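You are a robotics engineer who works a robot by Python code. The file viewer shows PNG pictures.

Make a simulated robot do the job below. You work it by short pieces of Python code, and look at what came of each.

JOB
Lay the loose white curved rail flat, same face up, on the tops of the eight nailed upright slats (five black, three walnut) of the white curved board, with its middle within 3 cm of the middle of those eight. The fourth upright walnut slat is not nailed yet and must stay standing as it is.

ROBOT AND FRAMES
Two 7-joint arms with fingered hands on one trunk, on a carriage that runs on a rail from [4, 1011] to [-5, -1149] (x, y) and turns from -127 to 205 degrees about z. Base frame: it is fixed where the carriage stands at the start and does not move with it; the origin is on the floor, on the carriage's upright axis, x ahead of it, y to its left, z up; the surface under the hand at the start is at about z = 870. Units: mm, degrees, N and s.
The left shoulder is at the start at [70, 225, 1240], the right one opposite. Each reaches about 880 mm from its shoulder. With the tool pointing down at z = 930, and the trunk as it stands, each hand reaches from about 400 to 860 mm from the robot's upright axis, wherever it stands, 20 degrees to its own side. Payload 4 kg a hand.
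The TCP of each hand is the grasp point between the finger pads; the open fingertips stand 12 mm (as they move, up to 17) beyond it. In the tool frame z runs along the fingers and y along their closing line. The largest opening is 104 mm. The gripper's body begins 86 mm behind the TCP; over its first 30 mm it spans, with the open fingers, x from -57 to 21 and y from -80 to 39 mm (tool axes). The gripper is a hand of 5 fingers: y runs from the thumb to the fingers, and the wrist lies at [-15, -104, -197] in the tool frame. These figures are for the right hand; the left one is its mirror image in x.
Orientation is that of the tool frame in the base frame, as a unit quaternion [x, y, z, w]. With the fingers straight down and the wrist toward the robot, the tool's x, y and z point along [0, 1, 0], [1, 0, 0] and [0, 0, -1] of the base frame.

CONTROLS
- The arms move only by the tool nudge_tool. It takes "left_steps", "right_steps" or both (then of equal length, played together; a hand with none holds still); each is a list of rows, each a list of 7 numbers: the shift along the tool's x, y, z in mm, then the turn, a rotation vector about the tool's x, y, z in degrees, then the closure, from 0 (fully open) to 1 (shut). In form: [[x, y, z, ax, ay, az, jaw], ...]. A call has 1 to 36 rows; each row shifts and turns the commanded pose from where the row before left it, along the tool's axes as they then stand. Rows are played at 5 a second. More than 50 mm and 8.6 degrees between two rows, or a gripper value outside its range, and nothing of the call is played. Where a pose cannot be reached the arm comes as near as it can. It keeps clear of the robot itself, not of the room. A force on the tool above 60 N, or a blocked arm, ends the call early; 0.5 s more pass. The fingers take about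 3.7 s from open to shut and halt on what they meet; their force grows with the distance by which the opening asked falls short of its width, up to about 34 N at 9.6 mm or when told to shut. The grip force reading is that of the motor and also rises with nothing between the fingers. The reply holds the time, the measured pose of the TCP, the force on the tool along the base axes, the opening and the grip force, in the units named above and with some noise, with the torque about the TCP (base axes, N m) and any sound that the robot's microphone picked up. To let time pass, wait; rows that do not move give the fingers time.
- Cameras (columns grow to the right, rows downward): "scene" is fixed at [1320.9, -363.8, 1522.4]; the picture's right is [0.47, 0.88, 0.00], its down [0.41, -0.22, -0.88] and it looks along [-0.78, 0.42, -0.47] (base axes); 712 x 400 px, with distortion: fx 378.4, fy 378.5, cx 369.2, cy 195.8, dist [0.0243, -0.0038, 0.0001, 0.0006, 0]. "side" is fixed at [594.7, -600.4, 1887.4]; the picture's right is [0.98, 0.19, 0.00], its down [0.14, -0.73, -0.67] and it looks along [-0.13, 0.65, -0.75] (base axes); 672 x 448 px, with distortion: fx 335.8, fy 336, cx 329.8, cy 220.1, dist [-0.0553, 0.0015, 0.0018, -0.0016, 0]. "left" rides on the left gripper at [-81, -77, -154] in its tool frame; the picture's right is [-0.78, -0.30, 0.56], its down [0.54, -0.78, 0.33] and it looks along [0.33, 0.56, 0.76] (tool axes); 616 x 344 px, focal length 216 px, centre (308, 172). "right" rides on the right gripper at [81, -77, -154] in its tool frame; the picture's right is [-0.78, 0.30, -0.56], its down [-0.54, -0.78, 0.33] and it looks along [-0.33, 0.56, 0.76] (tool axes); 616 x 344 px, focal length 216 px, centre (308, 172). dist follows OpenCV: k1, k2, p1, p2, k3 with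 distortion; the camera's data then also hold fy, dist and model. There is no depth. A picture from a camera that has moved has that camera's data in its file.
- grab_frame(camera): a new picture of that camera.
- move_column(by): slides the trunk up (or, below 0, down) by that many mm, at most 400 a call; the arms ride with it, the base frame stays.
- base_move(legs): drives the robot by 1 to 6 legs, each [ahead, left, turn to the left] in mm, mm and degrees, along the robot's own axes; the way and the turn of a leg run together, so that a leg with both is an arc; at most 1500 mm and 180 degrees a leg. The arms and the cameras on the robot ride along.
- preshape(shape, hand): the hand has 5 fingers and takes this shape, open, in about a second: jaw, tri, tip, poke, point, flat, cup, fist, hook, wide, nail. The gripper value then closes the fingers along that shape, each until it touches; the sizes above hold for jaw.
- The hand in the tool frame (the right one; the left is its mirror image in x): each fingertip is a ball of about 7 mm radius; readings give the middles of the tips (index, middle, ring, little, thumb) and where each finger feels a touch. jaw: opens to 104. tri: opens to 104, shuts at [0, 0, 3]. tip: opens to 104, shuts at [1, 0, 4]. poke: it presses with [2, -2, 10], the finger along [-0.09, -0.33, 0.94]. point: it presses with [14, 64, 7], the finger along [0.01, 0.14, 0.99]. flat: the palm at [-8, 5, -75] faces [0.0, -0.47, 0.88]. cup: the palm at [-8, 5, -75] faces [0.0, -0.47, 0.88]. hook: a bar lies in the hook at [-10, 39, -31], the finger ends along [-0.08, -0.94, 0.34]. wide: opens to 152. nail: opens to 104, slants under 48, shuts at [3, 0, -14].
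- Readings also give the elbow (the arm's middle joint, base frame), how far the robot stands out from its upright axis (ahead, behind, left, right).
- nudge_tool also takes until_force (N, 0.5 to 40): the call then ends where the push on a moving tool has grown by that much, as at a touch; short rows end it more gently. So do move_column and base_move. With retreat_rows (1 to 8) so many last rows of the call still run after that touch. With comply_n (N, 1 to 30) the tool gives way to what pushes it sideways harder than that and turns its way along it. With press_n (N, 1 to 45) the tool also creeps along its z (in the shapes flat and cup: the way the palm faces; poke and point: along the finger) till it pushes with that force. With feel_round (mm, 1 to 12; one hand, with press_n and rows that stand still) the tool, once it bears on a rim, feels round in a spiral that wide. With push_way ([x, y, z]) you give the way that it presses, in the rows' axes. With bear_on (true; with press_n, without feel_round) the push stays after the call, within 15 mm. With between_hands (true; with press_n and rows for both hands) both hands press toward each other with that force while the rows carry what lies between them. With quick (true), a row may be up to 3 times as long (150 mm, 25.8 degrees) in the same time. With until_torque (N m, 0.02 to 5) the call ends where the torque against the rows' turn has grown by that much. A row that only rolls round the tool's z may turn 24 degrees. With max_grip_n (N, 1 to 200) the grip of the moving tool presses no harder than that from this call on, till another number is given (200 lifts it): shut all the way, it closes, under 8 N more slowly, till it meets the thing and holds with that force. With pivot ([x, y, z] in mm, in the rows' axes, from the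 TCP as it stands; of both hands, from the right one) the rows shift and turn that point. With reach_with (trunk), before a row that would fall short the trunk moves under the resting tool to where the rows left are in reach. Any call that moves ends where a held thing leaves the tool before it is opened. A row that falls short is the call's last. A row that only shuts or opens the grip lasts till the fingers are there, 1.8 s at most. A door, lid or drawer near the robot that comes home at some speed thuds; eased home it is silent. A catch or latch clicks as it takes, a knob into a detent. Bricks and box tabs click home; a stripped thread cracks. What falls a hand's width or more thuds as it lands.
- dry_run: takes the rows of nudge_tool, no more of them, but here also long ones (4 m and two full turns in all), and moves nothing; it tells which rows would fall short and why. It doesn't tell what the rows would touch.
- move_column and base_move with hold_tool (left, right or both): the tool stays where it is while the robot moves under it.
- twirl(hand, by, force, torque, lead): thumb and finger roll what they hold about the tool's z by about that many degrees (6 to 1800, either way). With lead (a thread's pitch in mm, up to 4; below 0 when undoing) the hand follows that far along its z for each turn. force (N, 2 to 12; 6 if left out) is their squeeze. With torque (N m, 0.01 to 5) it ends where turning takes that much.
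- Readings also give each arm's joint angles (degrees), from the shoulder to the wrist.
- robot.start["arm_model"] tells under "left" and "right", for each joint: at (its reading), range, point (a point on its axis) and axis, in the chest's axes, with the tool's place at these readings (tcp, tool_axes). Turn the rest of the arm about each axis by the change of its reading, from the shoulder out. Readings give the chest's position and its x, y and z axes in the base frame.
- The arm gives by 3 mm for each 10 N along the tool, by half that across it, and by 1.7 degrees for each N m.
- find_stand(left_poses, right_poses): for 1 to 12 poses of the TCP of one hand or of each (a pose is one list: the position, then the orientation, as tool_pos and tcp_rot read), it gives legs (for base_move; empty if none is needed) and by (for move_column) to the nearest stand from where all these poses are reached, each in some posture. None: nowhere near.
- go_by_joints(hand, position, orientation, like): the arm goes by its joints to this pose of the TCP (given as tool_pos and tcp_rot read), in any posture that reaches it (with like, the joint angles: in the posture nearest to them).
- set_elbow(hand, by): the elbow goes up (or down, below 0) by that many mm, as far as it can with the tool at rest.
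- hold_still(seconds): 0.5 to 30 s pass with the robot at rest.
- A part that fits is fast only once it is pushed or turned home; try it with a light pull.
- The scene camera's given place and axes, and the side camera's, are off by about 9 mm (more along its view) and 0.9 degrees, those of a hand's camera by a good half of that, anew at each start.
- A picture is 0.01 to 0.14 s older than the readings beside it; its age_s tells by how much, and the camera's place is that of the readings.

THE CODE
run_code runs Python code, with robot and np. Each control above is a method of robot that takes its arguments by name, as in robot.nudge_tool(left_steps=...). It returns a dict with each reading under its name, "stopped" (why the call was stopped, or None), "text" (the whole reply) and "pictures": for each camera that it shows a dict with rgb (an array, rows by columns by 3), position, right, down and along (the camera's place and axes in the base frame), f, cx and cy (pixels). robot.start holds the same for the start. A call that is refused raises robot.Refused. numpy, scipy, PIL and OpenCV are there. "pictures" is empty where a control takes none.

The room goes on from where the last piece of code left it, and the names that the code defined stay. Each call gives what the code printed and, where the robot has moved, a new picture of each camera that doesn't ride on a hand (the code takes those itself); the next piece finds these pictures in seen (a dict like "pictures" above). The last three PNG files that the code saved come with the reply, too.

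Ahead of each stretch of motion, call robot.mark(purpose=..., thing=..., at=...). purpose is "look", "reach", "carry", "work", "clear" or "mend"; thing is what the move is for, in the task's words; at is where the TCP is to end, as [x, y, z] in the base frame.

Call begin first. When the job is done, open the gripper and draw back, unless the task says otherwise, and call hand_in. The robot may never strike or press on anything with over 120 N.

Request:
begin()

```text
The code runs in /workdir/runs/start0.
t: 0.0
left_tool_pos: [348.0, 520.2, 1274.7]
left_tcp_rot: [0.707, 0.707, 0.0, 0.001]
left_contact_force: [-0.3, 0.6, -0.3]
left_torque: [-0.01, 0.01, 0.01]
left_opening: 103.5
left_grasp_force: 0.1
left_shape: jaw
left_fingertips: [[-5.7, 57.5, 2.5], [11.3, 59.0, 4.5], [27.2, 60.0, -0.4], [43.1, 56.7, -19.0], [-0.1, -58.9, 1.6]]
left_joint angles: [-10.7, 80.5, 67.4, 107.5, 89.6, -110.3, 9.3]
left_elbow: [70.7, 561.9, 1201.3]
right_tool_pos: [624.4, 60.9, 1281.7]
right_tcp_rot: [0.708, 0.707, 0.0, 0.0]
right_contact_force: [0.8, -0.1, 1.0]
right_torque: [0.0, -0.02, 0.02]
right_opening: 103.6
right_grasp_force: 0.1
right_shape: jaw
right_fingertips: [[6.5, 57.4, 3.1], [-10.6, 59.0, 4.0], [-27.5, 59.0, 0.0], [-43.1, 57.0, -19.3], [0.7, -58.8, 2.5]]
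right_joint angles: [113.9, 3.3, -83.3, 65.2, -104.3, 89.9, -118.8]
right_elbow: [379.6, -225.4, 1381.0]
trunk travel left (down, up): [-735.0, 205.0]
robot x, y, heading: [0.2, -4.4, 0.1]
stands out: [701.0, 228.0, 1232.0, 1369.0]
chest position: [-0.5, -0.0, 1239.7]
chest axes: [[1.0, 0.0, 0.0], [0.0, 1.0, 0.0], [0.0, 0.0, 1.0]]
at 0 s; pictures: scene, side
```

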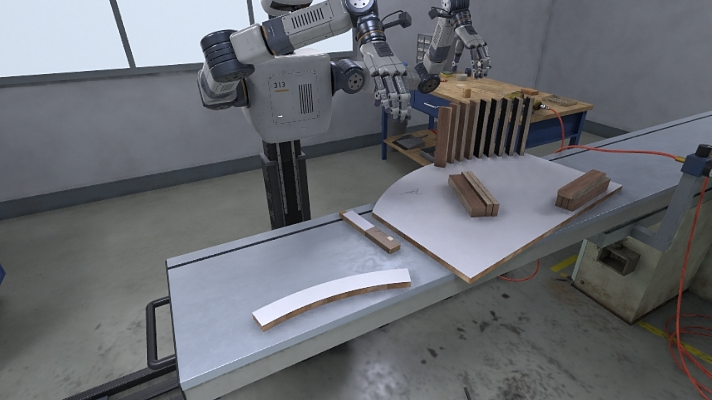

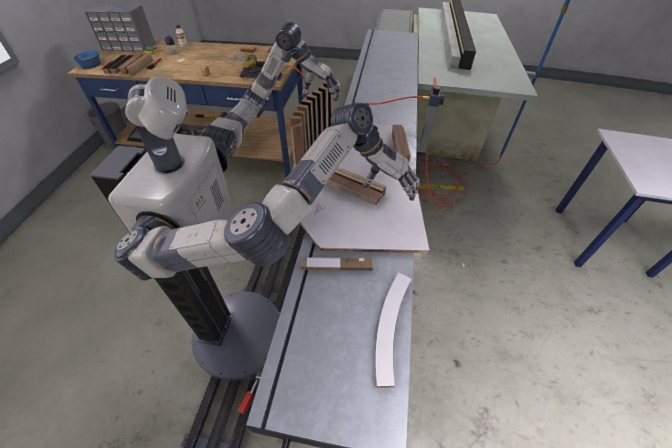

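```python
import numpy as np, cv2
from PIL import Image
print(robot.start.keys())
P={}
for c in ['scene','side','left','right']:
    r=robot.grab_frame(camera=c)
    P[c]=r['pictures'][c]
    print(c,{k:v for k,v in P[c].items() if k!='rgb'})
def crop(p,box,s,name):
    im=Image.fromarray(np.asarray(p['rgb']).astype(np.uint8)).crop(box)
    im=im.resize((im.width*s,im.height*s),Image.BICUBIC); im.save(name)
crop(P['left'],(0,0,616,344),2,'l.png')
crop(P['right'],(0,0,616,344),2,'r.png')
crop(P['scene'],(400,70,560,190),8,'s.png')
print(robot.start['arm_model'])
```

```text
dict_keys(['stopped', 'text', 't', 'left_tool_pos', 'left_tcp_rot', 'left_contact_force', 'left_torque', 'left_opening', 'left_grasp_force', 'left_shape', 'left_fingertips', 'left_joint angles', 'left_elbow', 'right_tool_pos', 'right_tcp_rot', 'right_contact_force', 'right_torque', 'right_opening', 'right_grasp_force', 'right_shape', 'right_fingertips', 'right_joint angles', 'right_elbow', 'trunk travel left (down, up)', 'robot x, y, heading', 'stands out', 'chest position', 'chest axes', 'pictures', 'arm_model'])
scene {'position': array([1320.9, -363.8, 1522.4]), 'right': array([0.4741, 0.8805, 0.    ]), 'down': array([ 0.4147, -0.2233, -0.8821]), 'along': array([-0.7767,  0.4182, -0.471 ]), 'f': 378.4, 'cx': 369.2, 'cy': 195.8, 'fy': 378.5, 'dist': array([ 0.0243, -0.0038,  0.0001,  0.0006,  0.    ]), 'model': 'radial', 'age_s': 0.034}
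side {'position': array([ 594.7, -600.4, 1887.4]), 'right': array([0.9822, 0.1879, 0.    ]), 'down': array([ 0.1401, -0.7326, -0.666 ]), 'along': array([-0.1251,  0.6542, -0.7459]), 'f': 335.8, 'cx': 329.8, 'cy': 220.1, 'fy': 336.0, 'dist': array([-0.0553,  0.0015,  0.0018, -0.0016,  0.    ]), 'model': 'radial', 'age_s': 0.061}
left {'position': array([ 271.4,  438.2, 1426.7]), 'right': array([-0.2961, -0.7775, -0.555 ]), 'down': array([-0.7769,  0.534 , -0.3335]), 'along': array([ 0.5556,  0.3324, -0.7621]), 'f': 216.0, 'cx': 308.0, 'cy': 172.0, 'age_s': 0.043}
right {'position': array([ 547.6,  141.7, 1436. ]), 'right': array([ 0.2955, -0.7765,  0.5565]), 'down': array([-0.7769, -0.5343, -0.3329]), 'along': array([ 0.5559, -0.3339, -0.7612]), 'f': 216.0, 'cx': 308.0, 'cy': 172.0, 'age_s': 0.037}
{'left': {'at': [-10.67, 80.5, 67.38, 107.54, 89.6, -110.29, 9.29], 'range': [[-66.0, 170.0], [-23.0, 147.0], [-147.0, 147.0], [2.0, 144.0], [-164.0, 164.0], [-115.0, 115.0], [-172.0, 172.0]], 'point': [[70.0, 155.0, 0.0], [70.0, 225.0, 0.0], [66.9, 325.6, -16.5], [70.5, 563.4, -38.7], [127.5, 567.6, 48.6], [242.9, 534.5, 230.1], [276.0, 534.5, 186.2]], 'axis': [[0.0, -1.0, 0.0], [0.9827, 0.0, -0.1851], [0.0306, -0.9863, 0.1622], [0.8369, -0.0635, -0.5437], [-0.5303, 0.1519, -0.8341], [-0.1297, -0.9868, -0.0973], [-0.6019, 0.0003, 0.7986]], 'slides': [False, False, False, False, False, False, False], 'tcp': [347.4, 519.4, 32.8], 'tool_axes': [[0.0007, 1.0, 0.0001], [1.0, -0.0007, 0.0001], [0.0001, 0.0001, -1.0]]}, 'right': {'at': [113.95, 3.33, -83.25, 65.18, -104.31, 89.87, -118.83], 'range': [[-66.0, 170.0], [-23.0, 147.0], [-147.0, 147.0], [2.0, 144.0], [-164.0, 164.0], [-115.0, 115.0], [-172.0, 172.0]], 'point': [[70.0, -155.0, 0.0], [70.0, -225.0, 0.0], [163.0, -230.9, 41.3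], [380.3, -224.9, 140.4], [436.5, -144.7, 176.2], [520.8, 45.8, 239.1], [553.9, 45.8, 195.1]], 'axis': [[0.0, -1.0, 0.0], [0.4059, 0.0, -0.9139], [0.9124, -0.0581, 0.4052], [-0.4093, -0.1173, 0.9048], [0.3876, 0.8754, 0.2888], [-0.6991, 0.4834, -0.5269], [0.6017, -0.0004, -0.7987]], 'slides': [False, False, False, False, False, False, False], 'tcp': [625.3, 60.8, 41.8], 'tool_axes': [[0.0012, 1.0, 0.0005], [1.0, -0.0012, -0.0002], [-0.0002, 0.0005, -1.0]]}}
at 0 s; pictures: l.png, r.png, s.png
```

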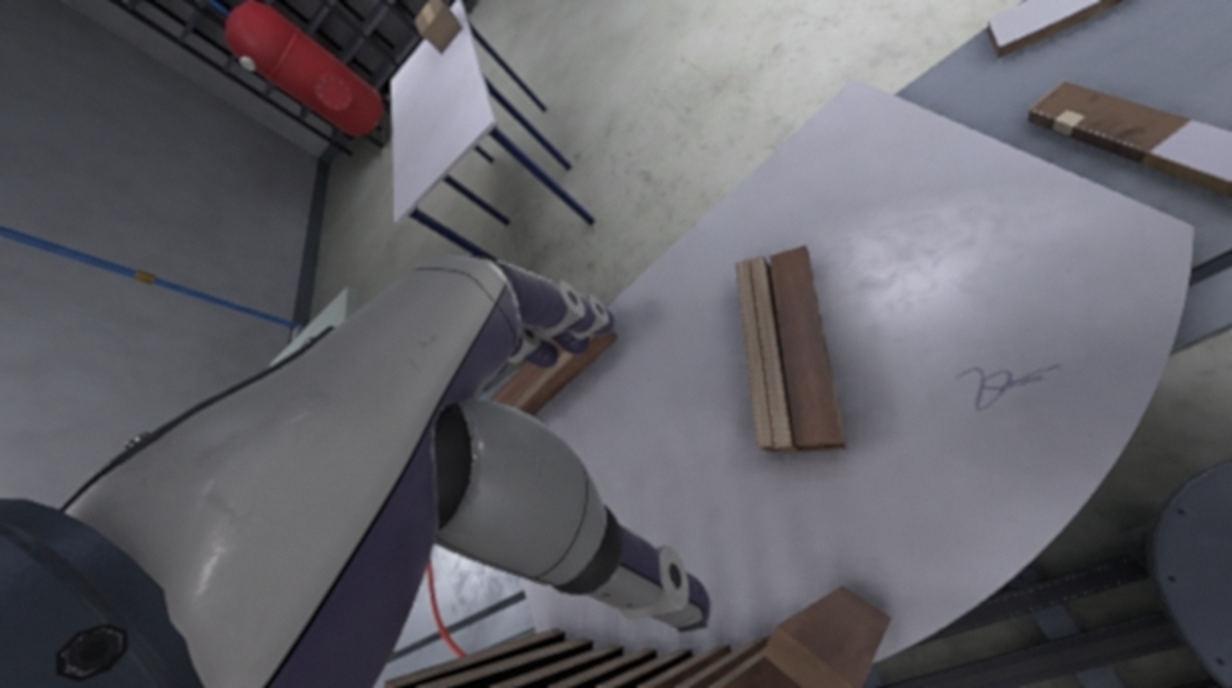

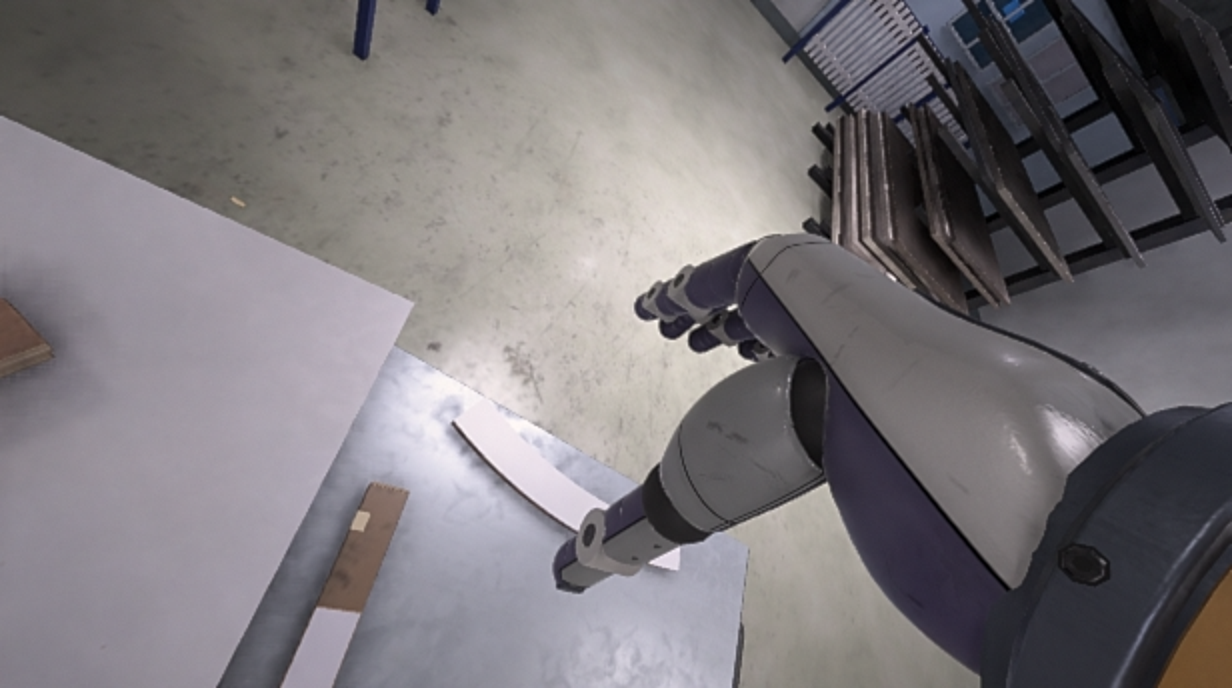

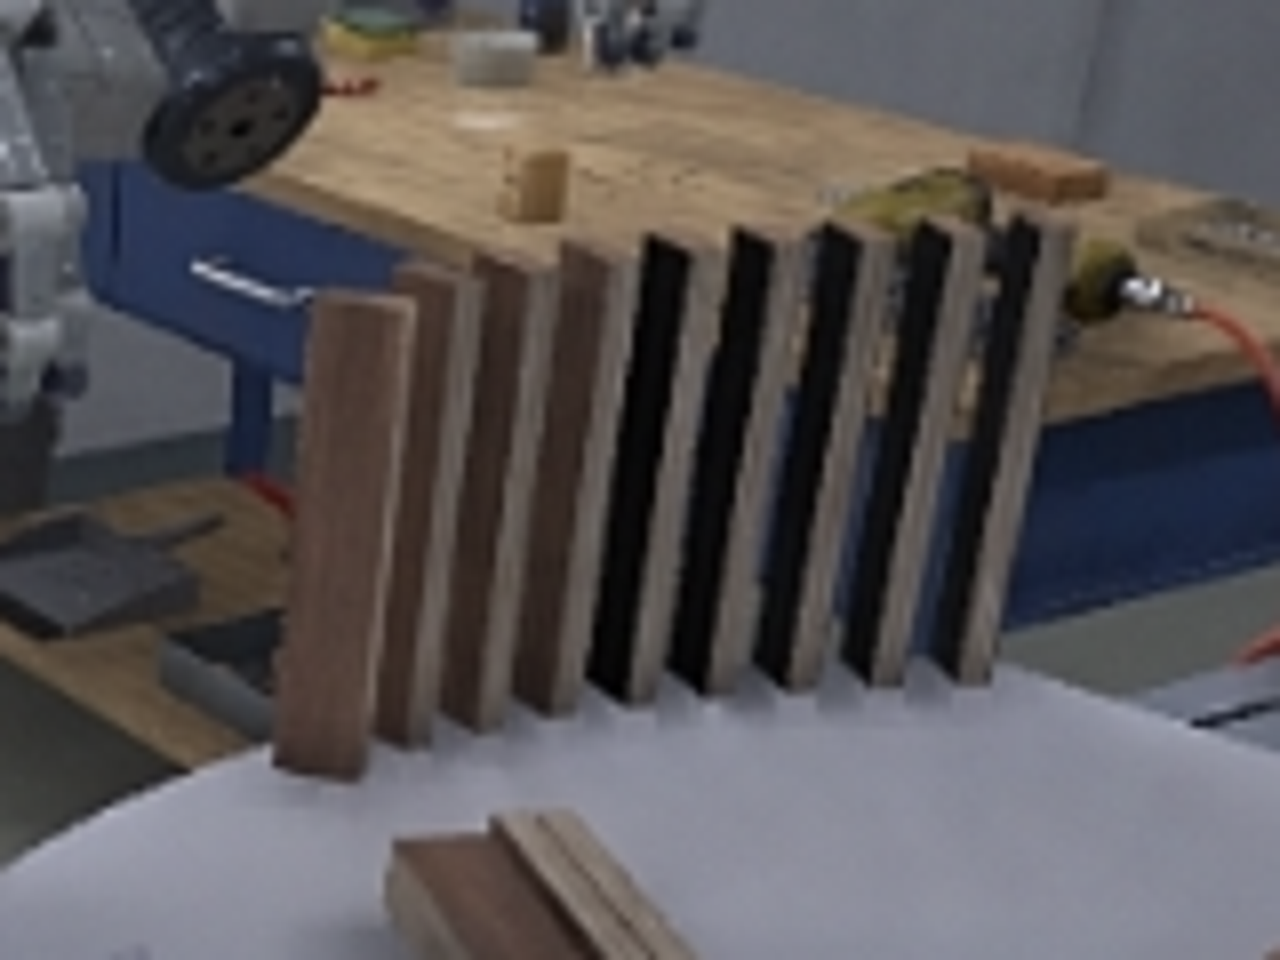

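```python
def avg(c,n=8):
    ps=[robot.grab_frame(camera=c)['pictures'][c] for i in range(n)]
    p=dict(ps[0]); p['rgb']=np.mean([np.asarray(q['rgb'],float) for q in ps],0).round().astype(np.uint8)
    for k in ['position','right','down','along']:
        p[k]=np.mean([q[k] for q in ps],0)
    return p
P0={c:avg(c) for c in ['scene','side','left','right']}
from PIL import ImageDraw
def crop(p,box,s,name,pts=None,grid=10,gamma=1.0,lines=None):
    a=np.asarray(p['rgb']).astype(float)
    a=(255*(a/255)**gamma).astype(np.uint8)
    im=Image.fromarray(a).crop(box)
    im=im.resize((im.width*s,im.height*s),Image.BICUBIC)
    d=ImageDraw.Draw(im)
    f=lambda u,v:((u-box[0]+0.5)*s,(v-box[1]+0.5)*s)
    if grid:
        for u in range(-(-box[0]//grid)*grid,box[2],grid):
            x,_=f(u,0); d.line([x,0,x,8],fill='yellow'); d.text((x+2,8),str(u),fill='yellow')
        for v in range(-(-box[1]//grid)*grid,box[3],grid):
            _,y=f(0,v); d.line([0,y,8,y],fill='yellow'); d.text((10,y-5),str(v),fill='yellow')
    if pts is not None:
        for u,v in pts:
            x,y=f(u,v); d.ellipse([x-2,y-2,x+2,y+2],outline='red')
    if lines is not None:
        for L,col in lines:
            d.line([f(u,v) for u,v in L],fill=col)
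    im.save(name)
crop(P0['side'],(275,70,365,190),10,'a.png')
crop(P0['side'],(350,260,440,400),8,'b.png')
crop(P0['scene'],(240,255,420,340),8,'c.png')
```

```text
at 0 s; pictures: a.png, b.png, c.png
```

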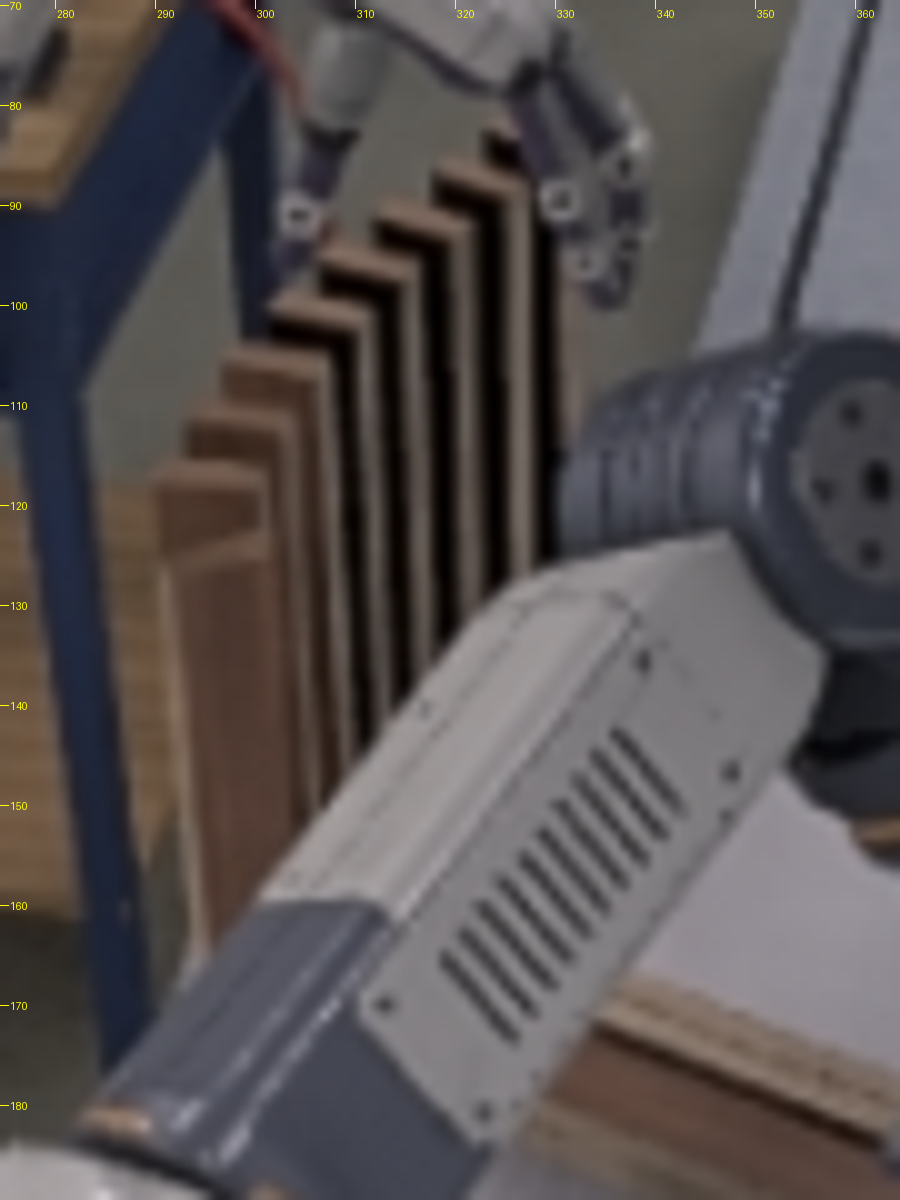

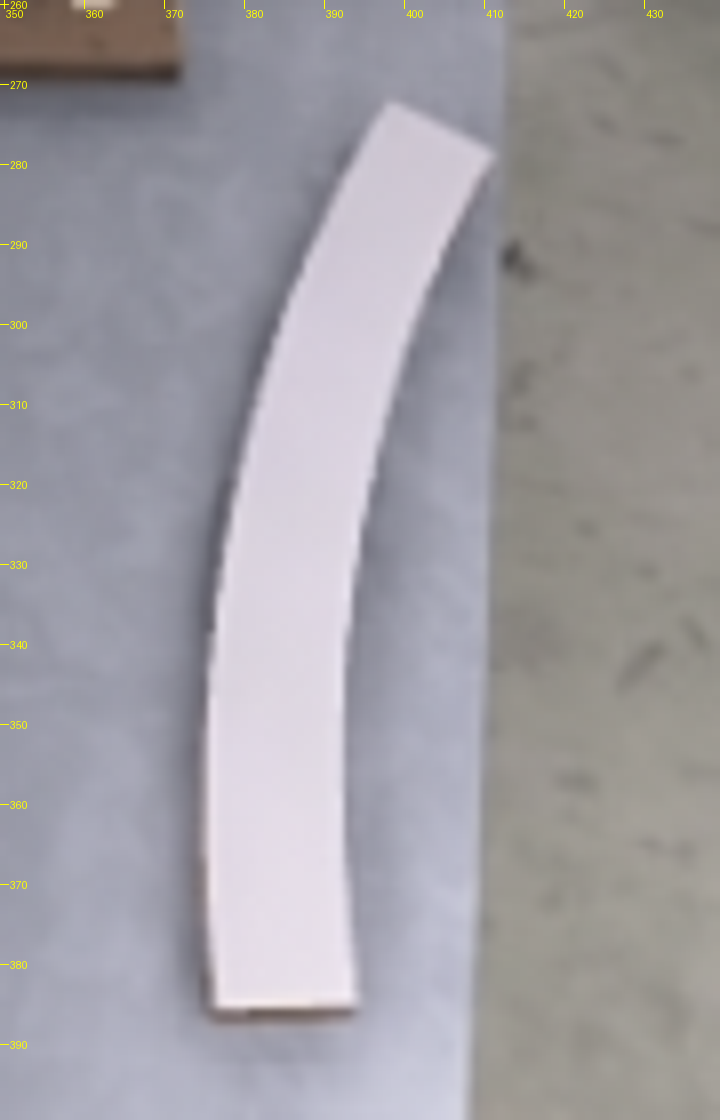

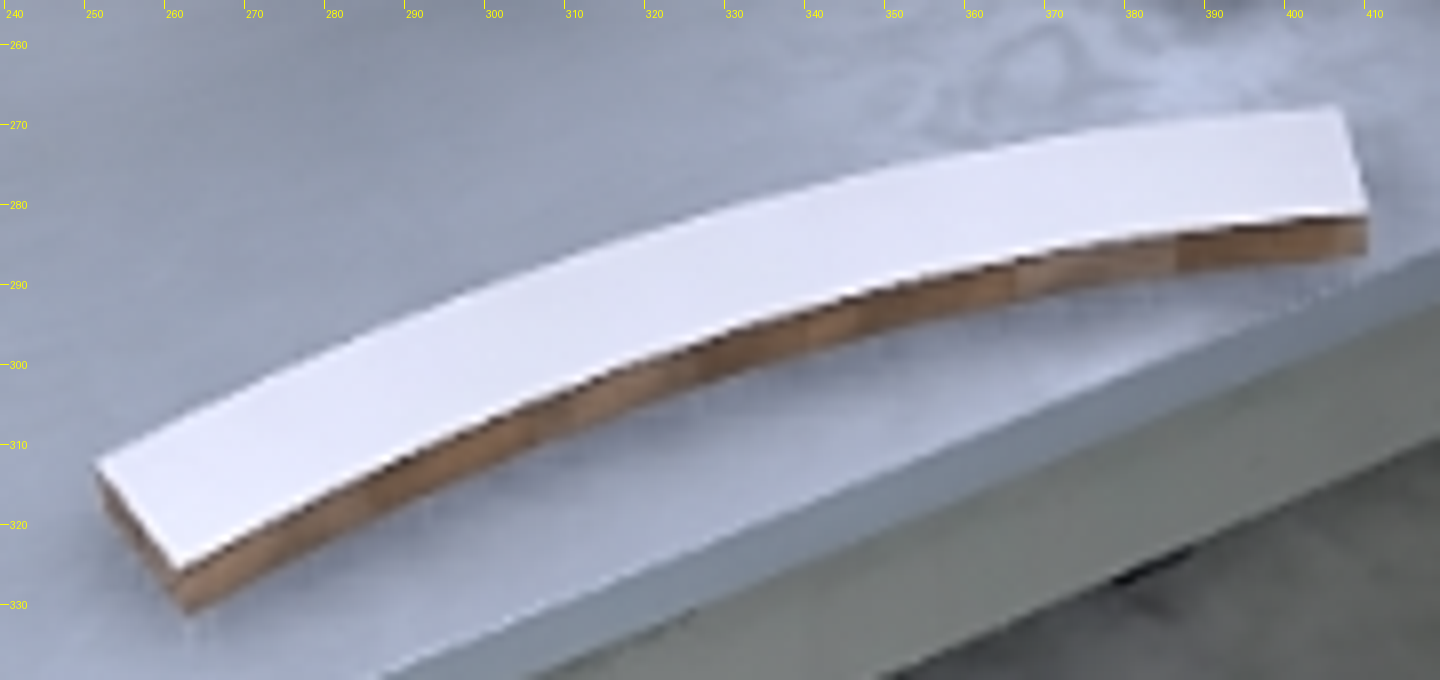

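```python
crop(P0['right'],(130,130,390,344),5,'a.png')
crop(P0['left'],(350,0,616,240),5,'b.png')
crop(P0['scene'],(330,160,510,290),7,'c.png')
```

```text
at 0 s; pictures: a.png, b.png, c.png
```

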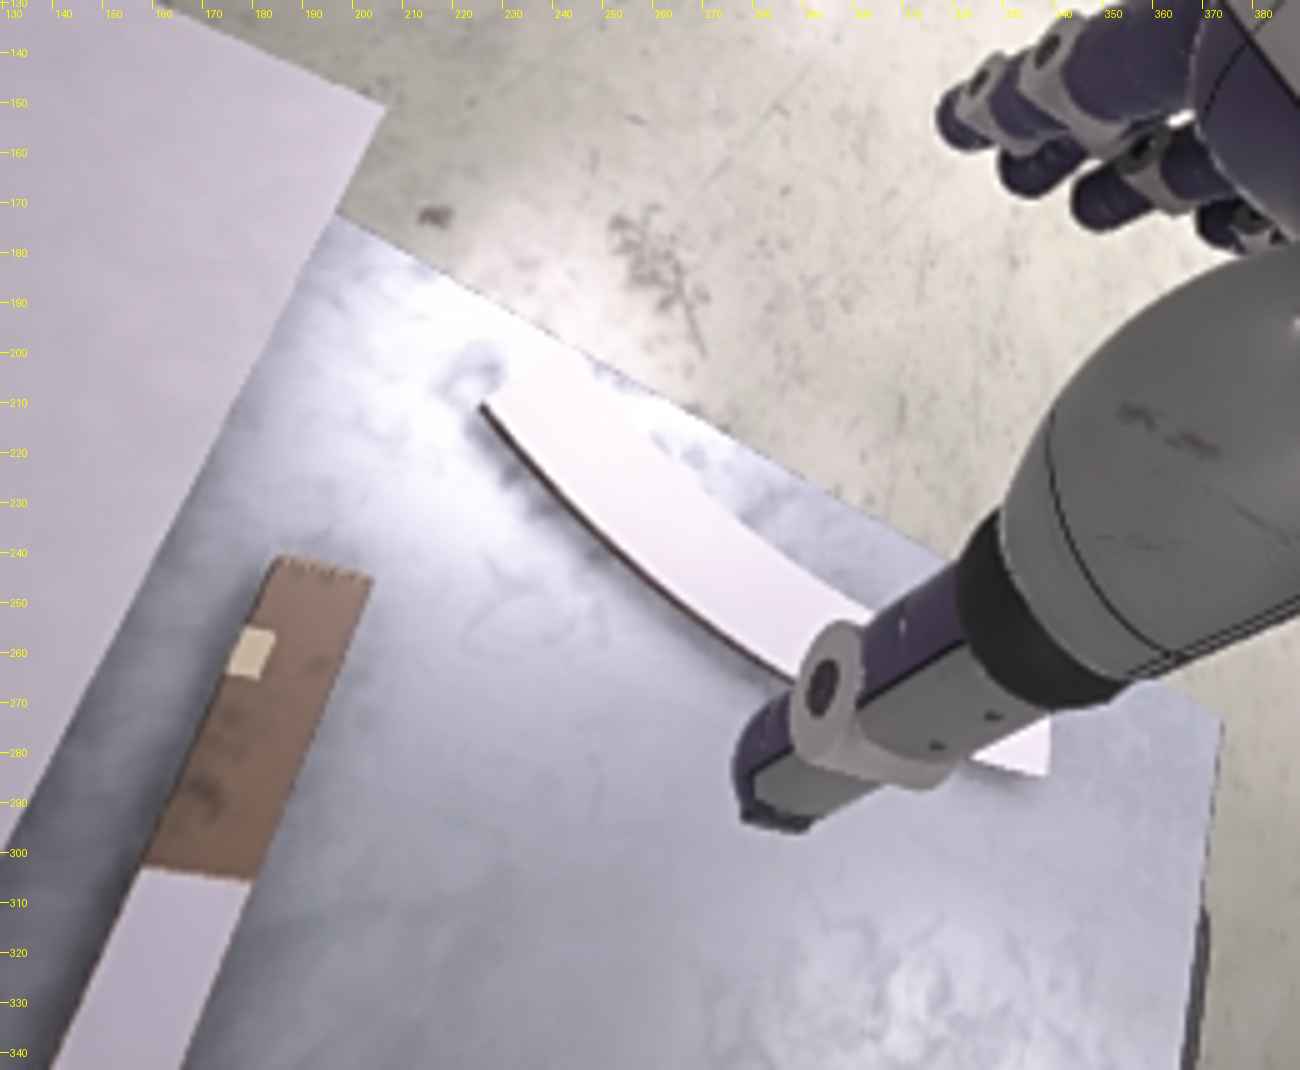

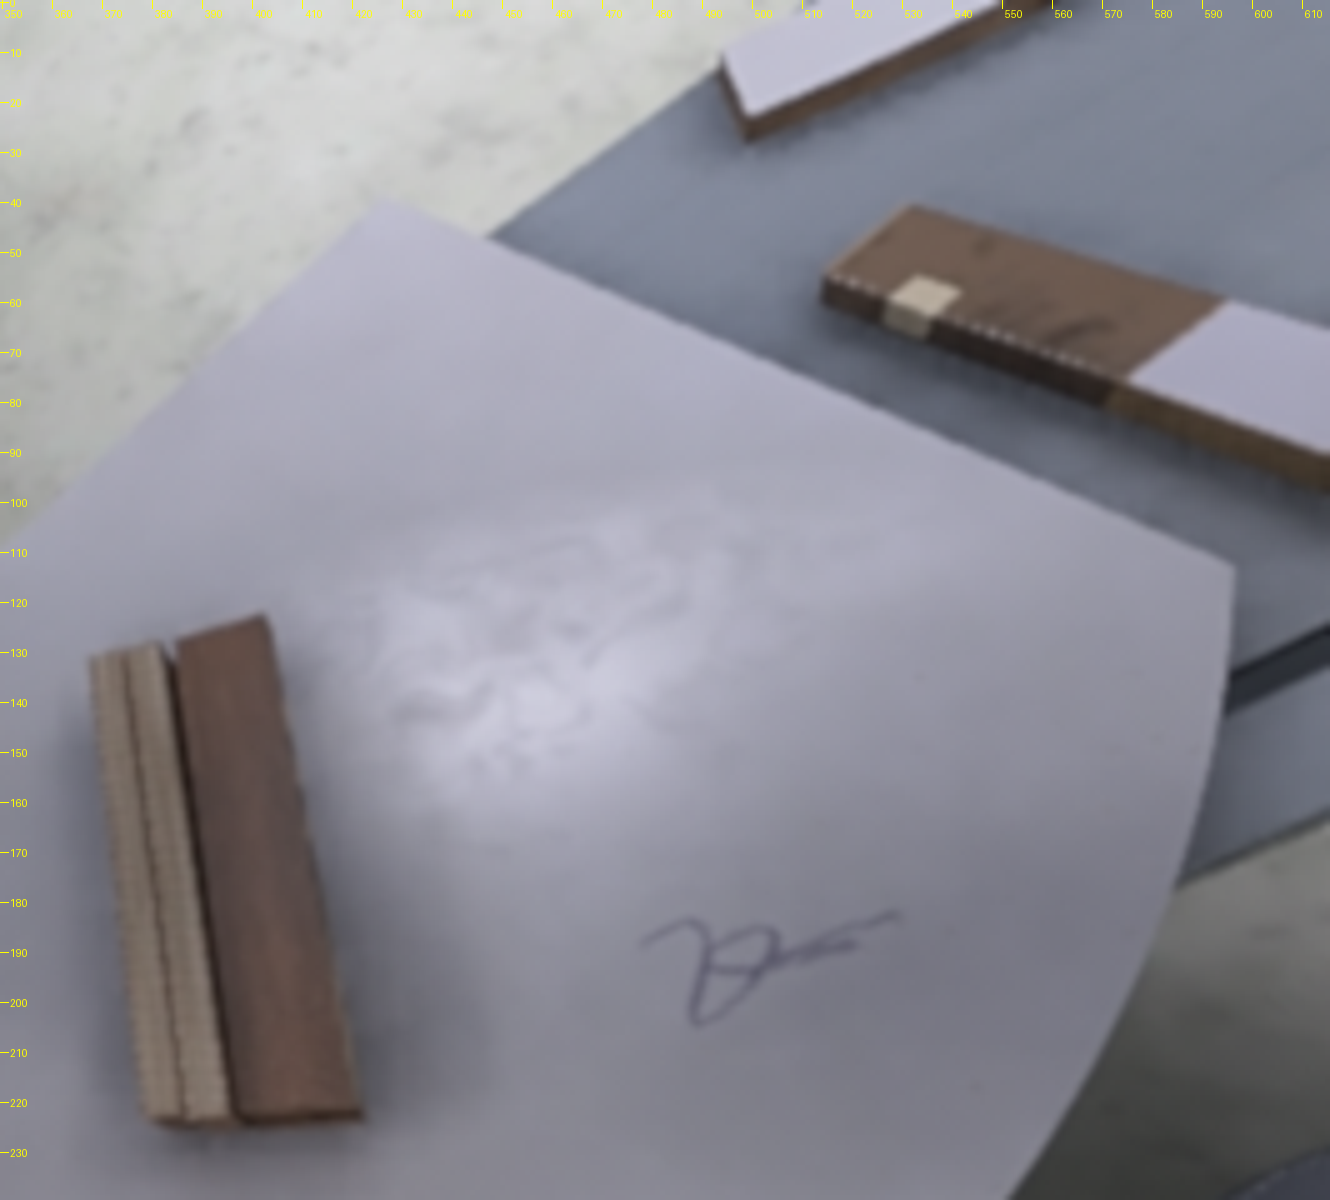

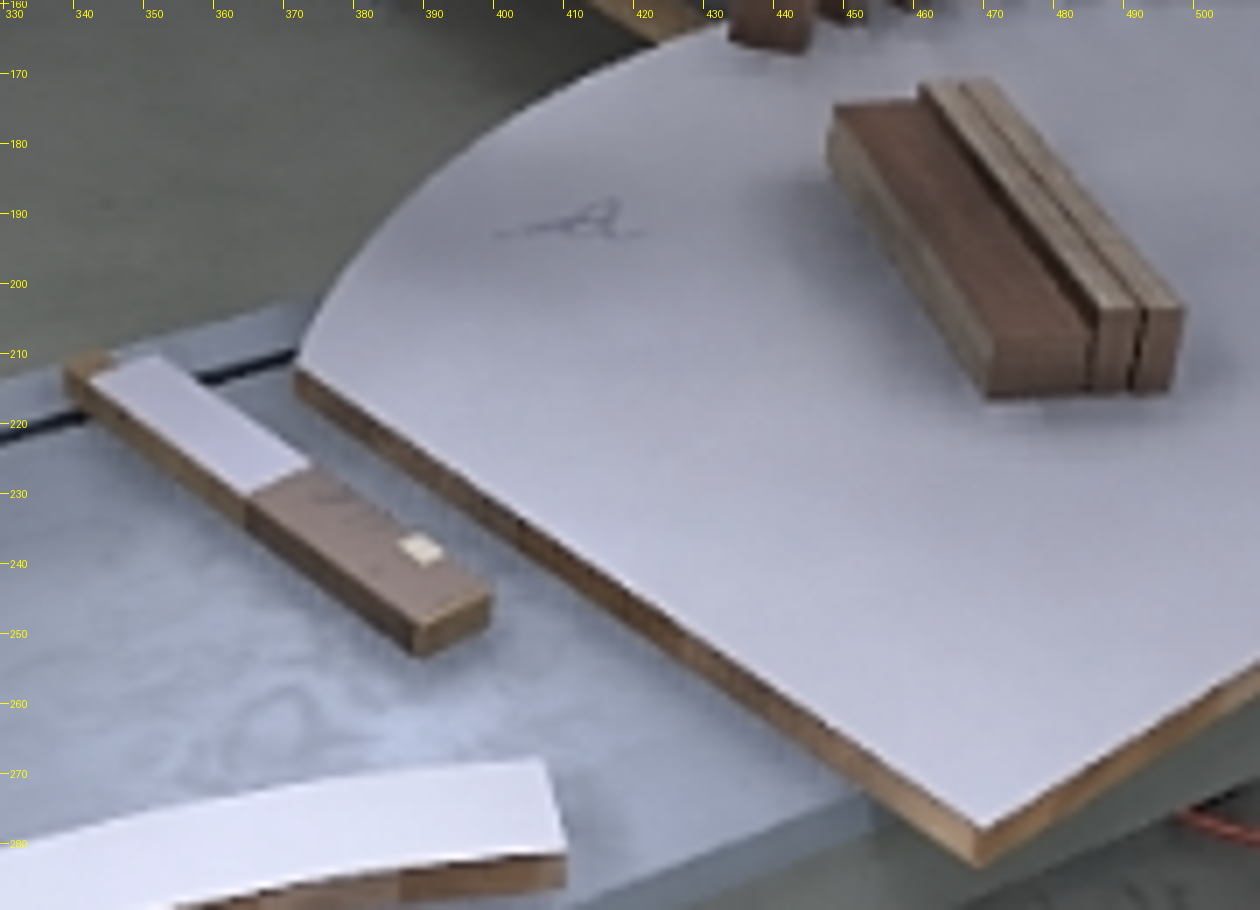

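```python
crop(P0['side'],(285,150,440,290),8,'a.png')
crop(P0['left'],(180,270,470,344),5,'b.png',gamma=0.7)
crop(P0['scene'],(428,88,544,176),12,'c.png',gamma=0.7)
```

```text
at 0 s; pictures: a.png, b.png, c.png
```

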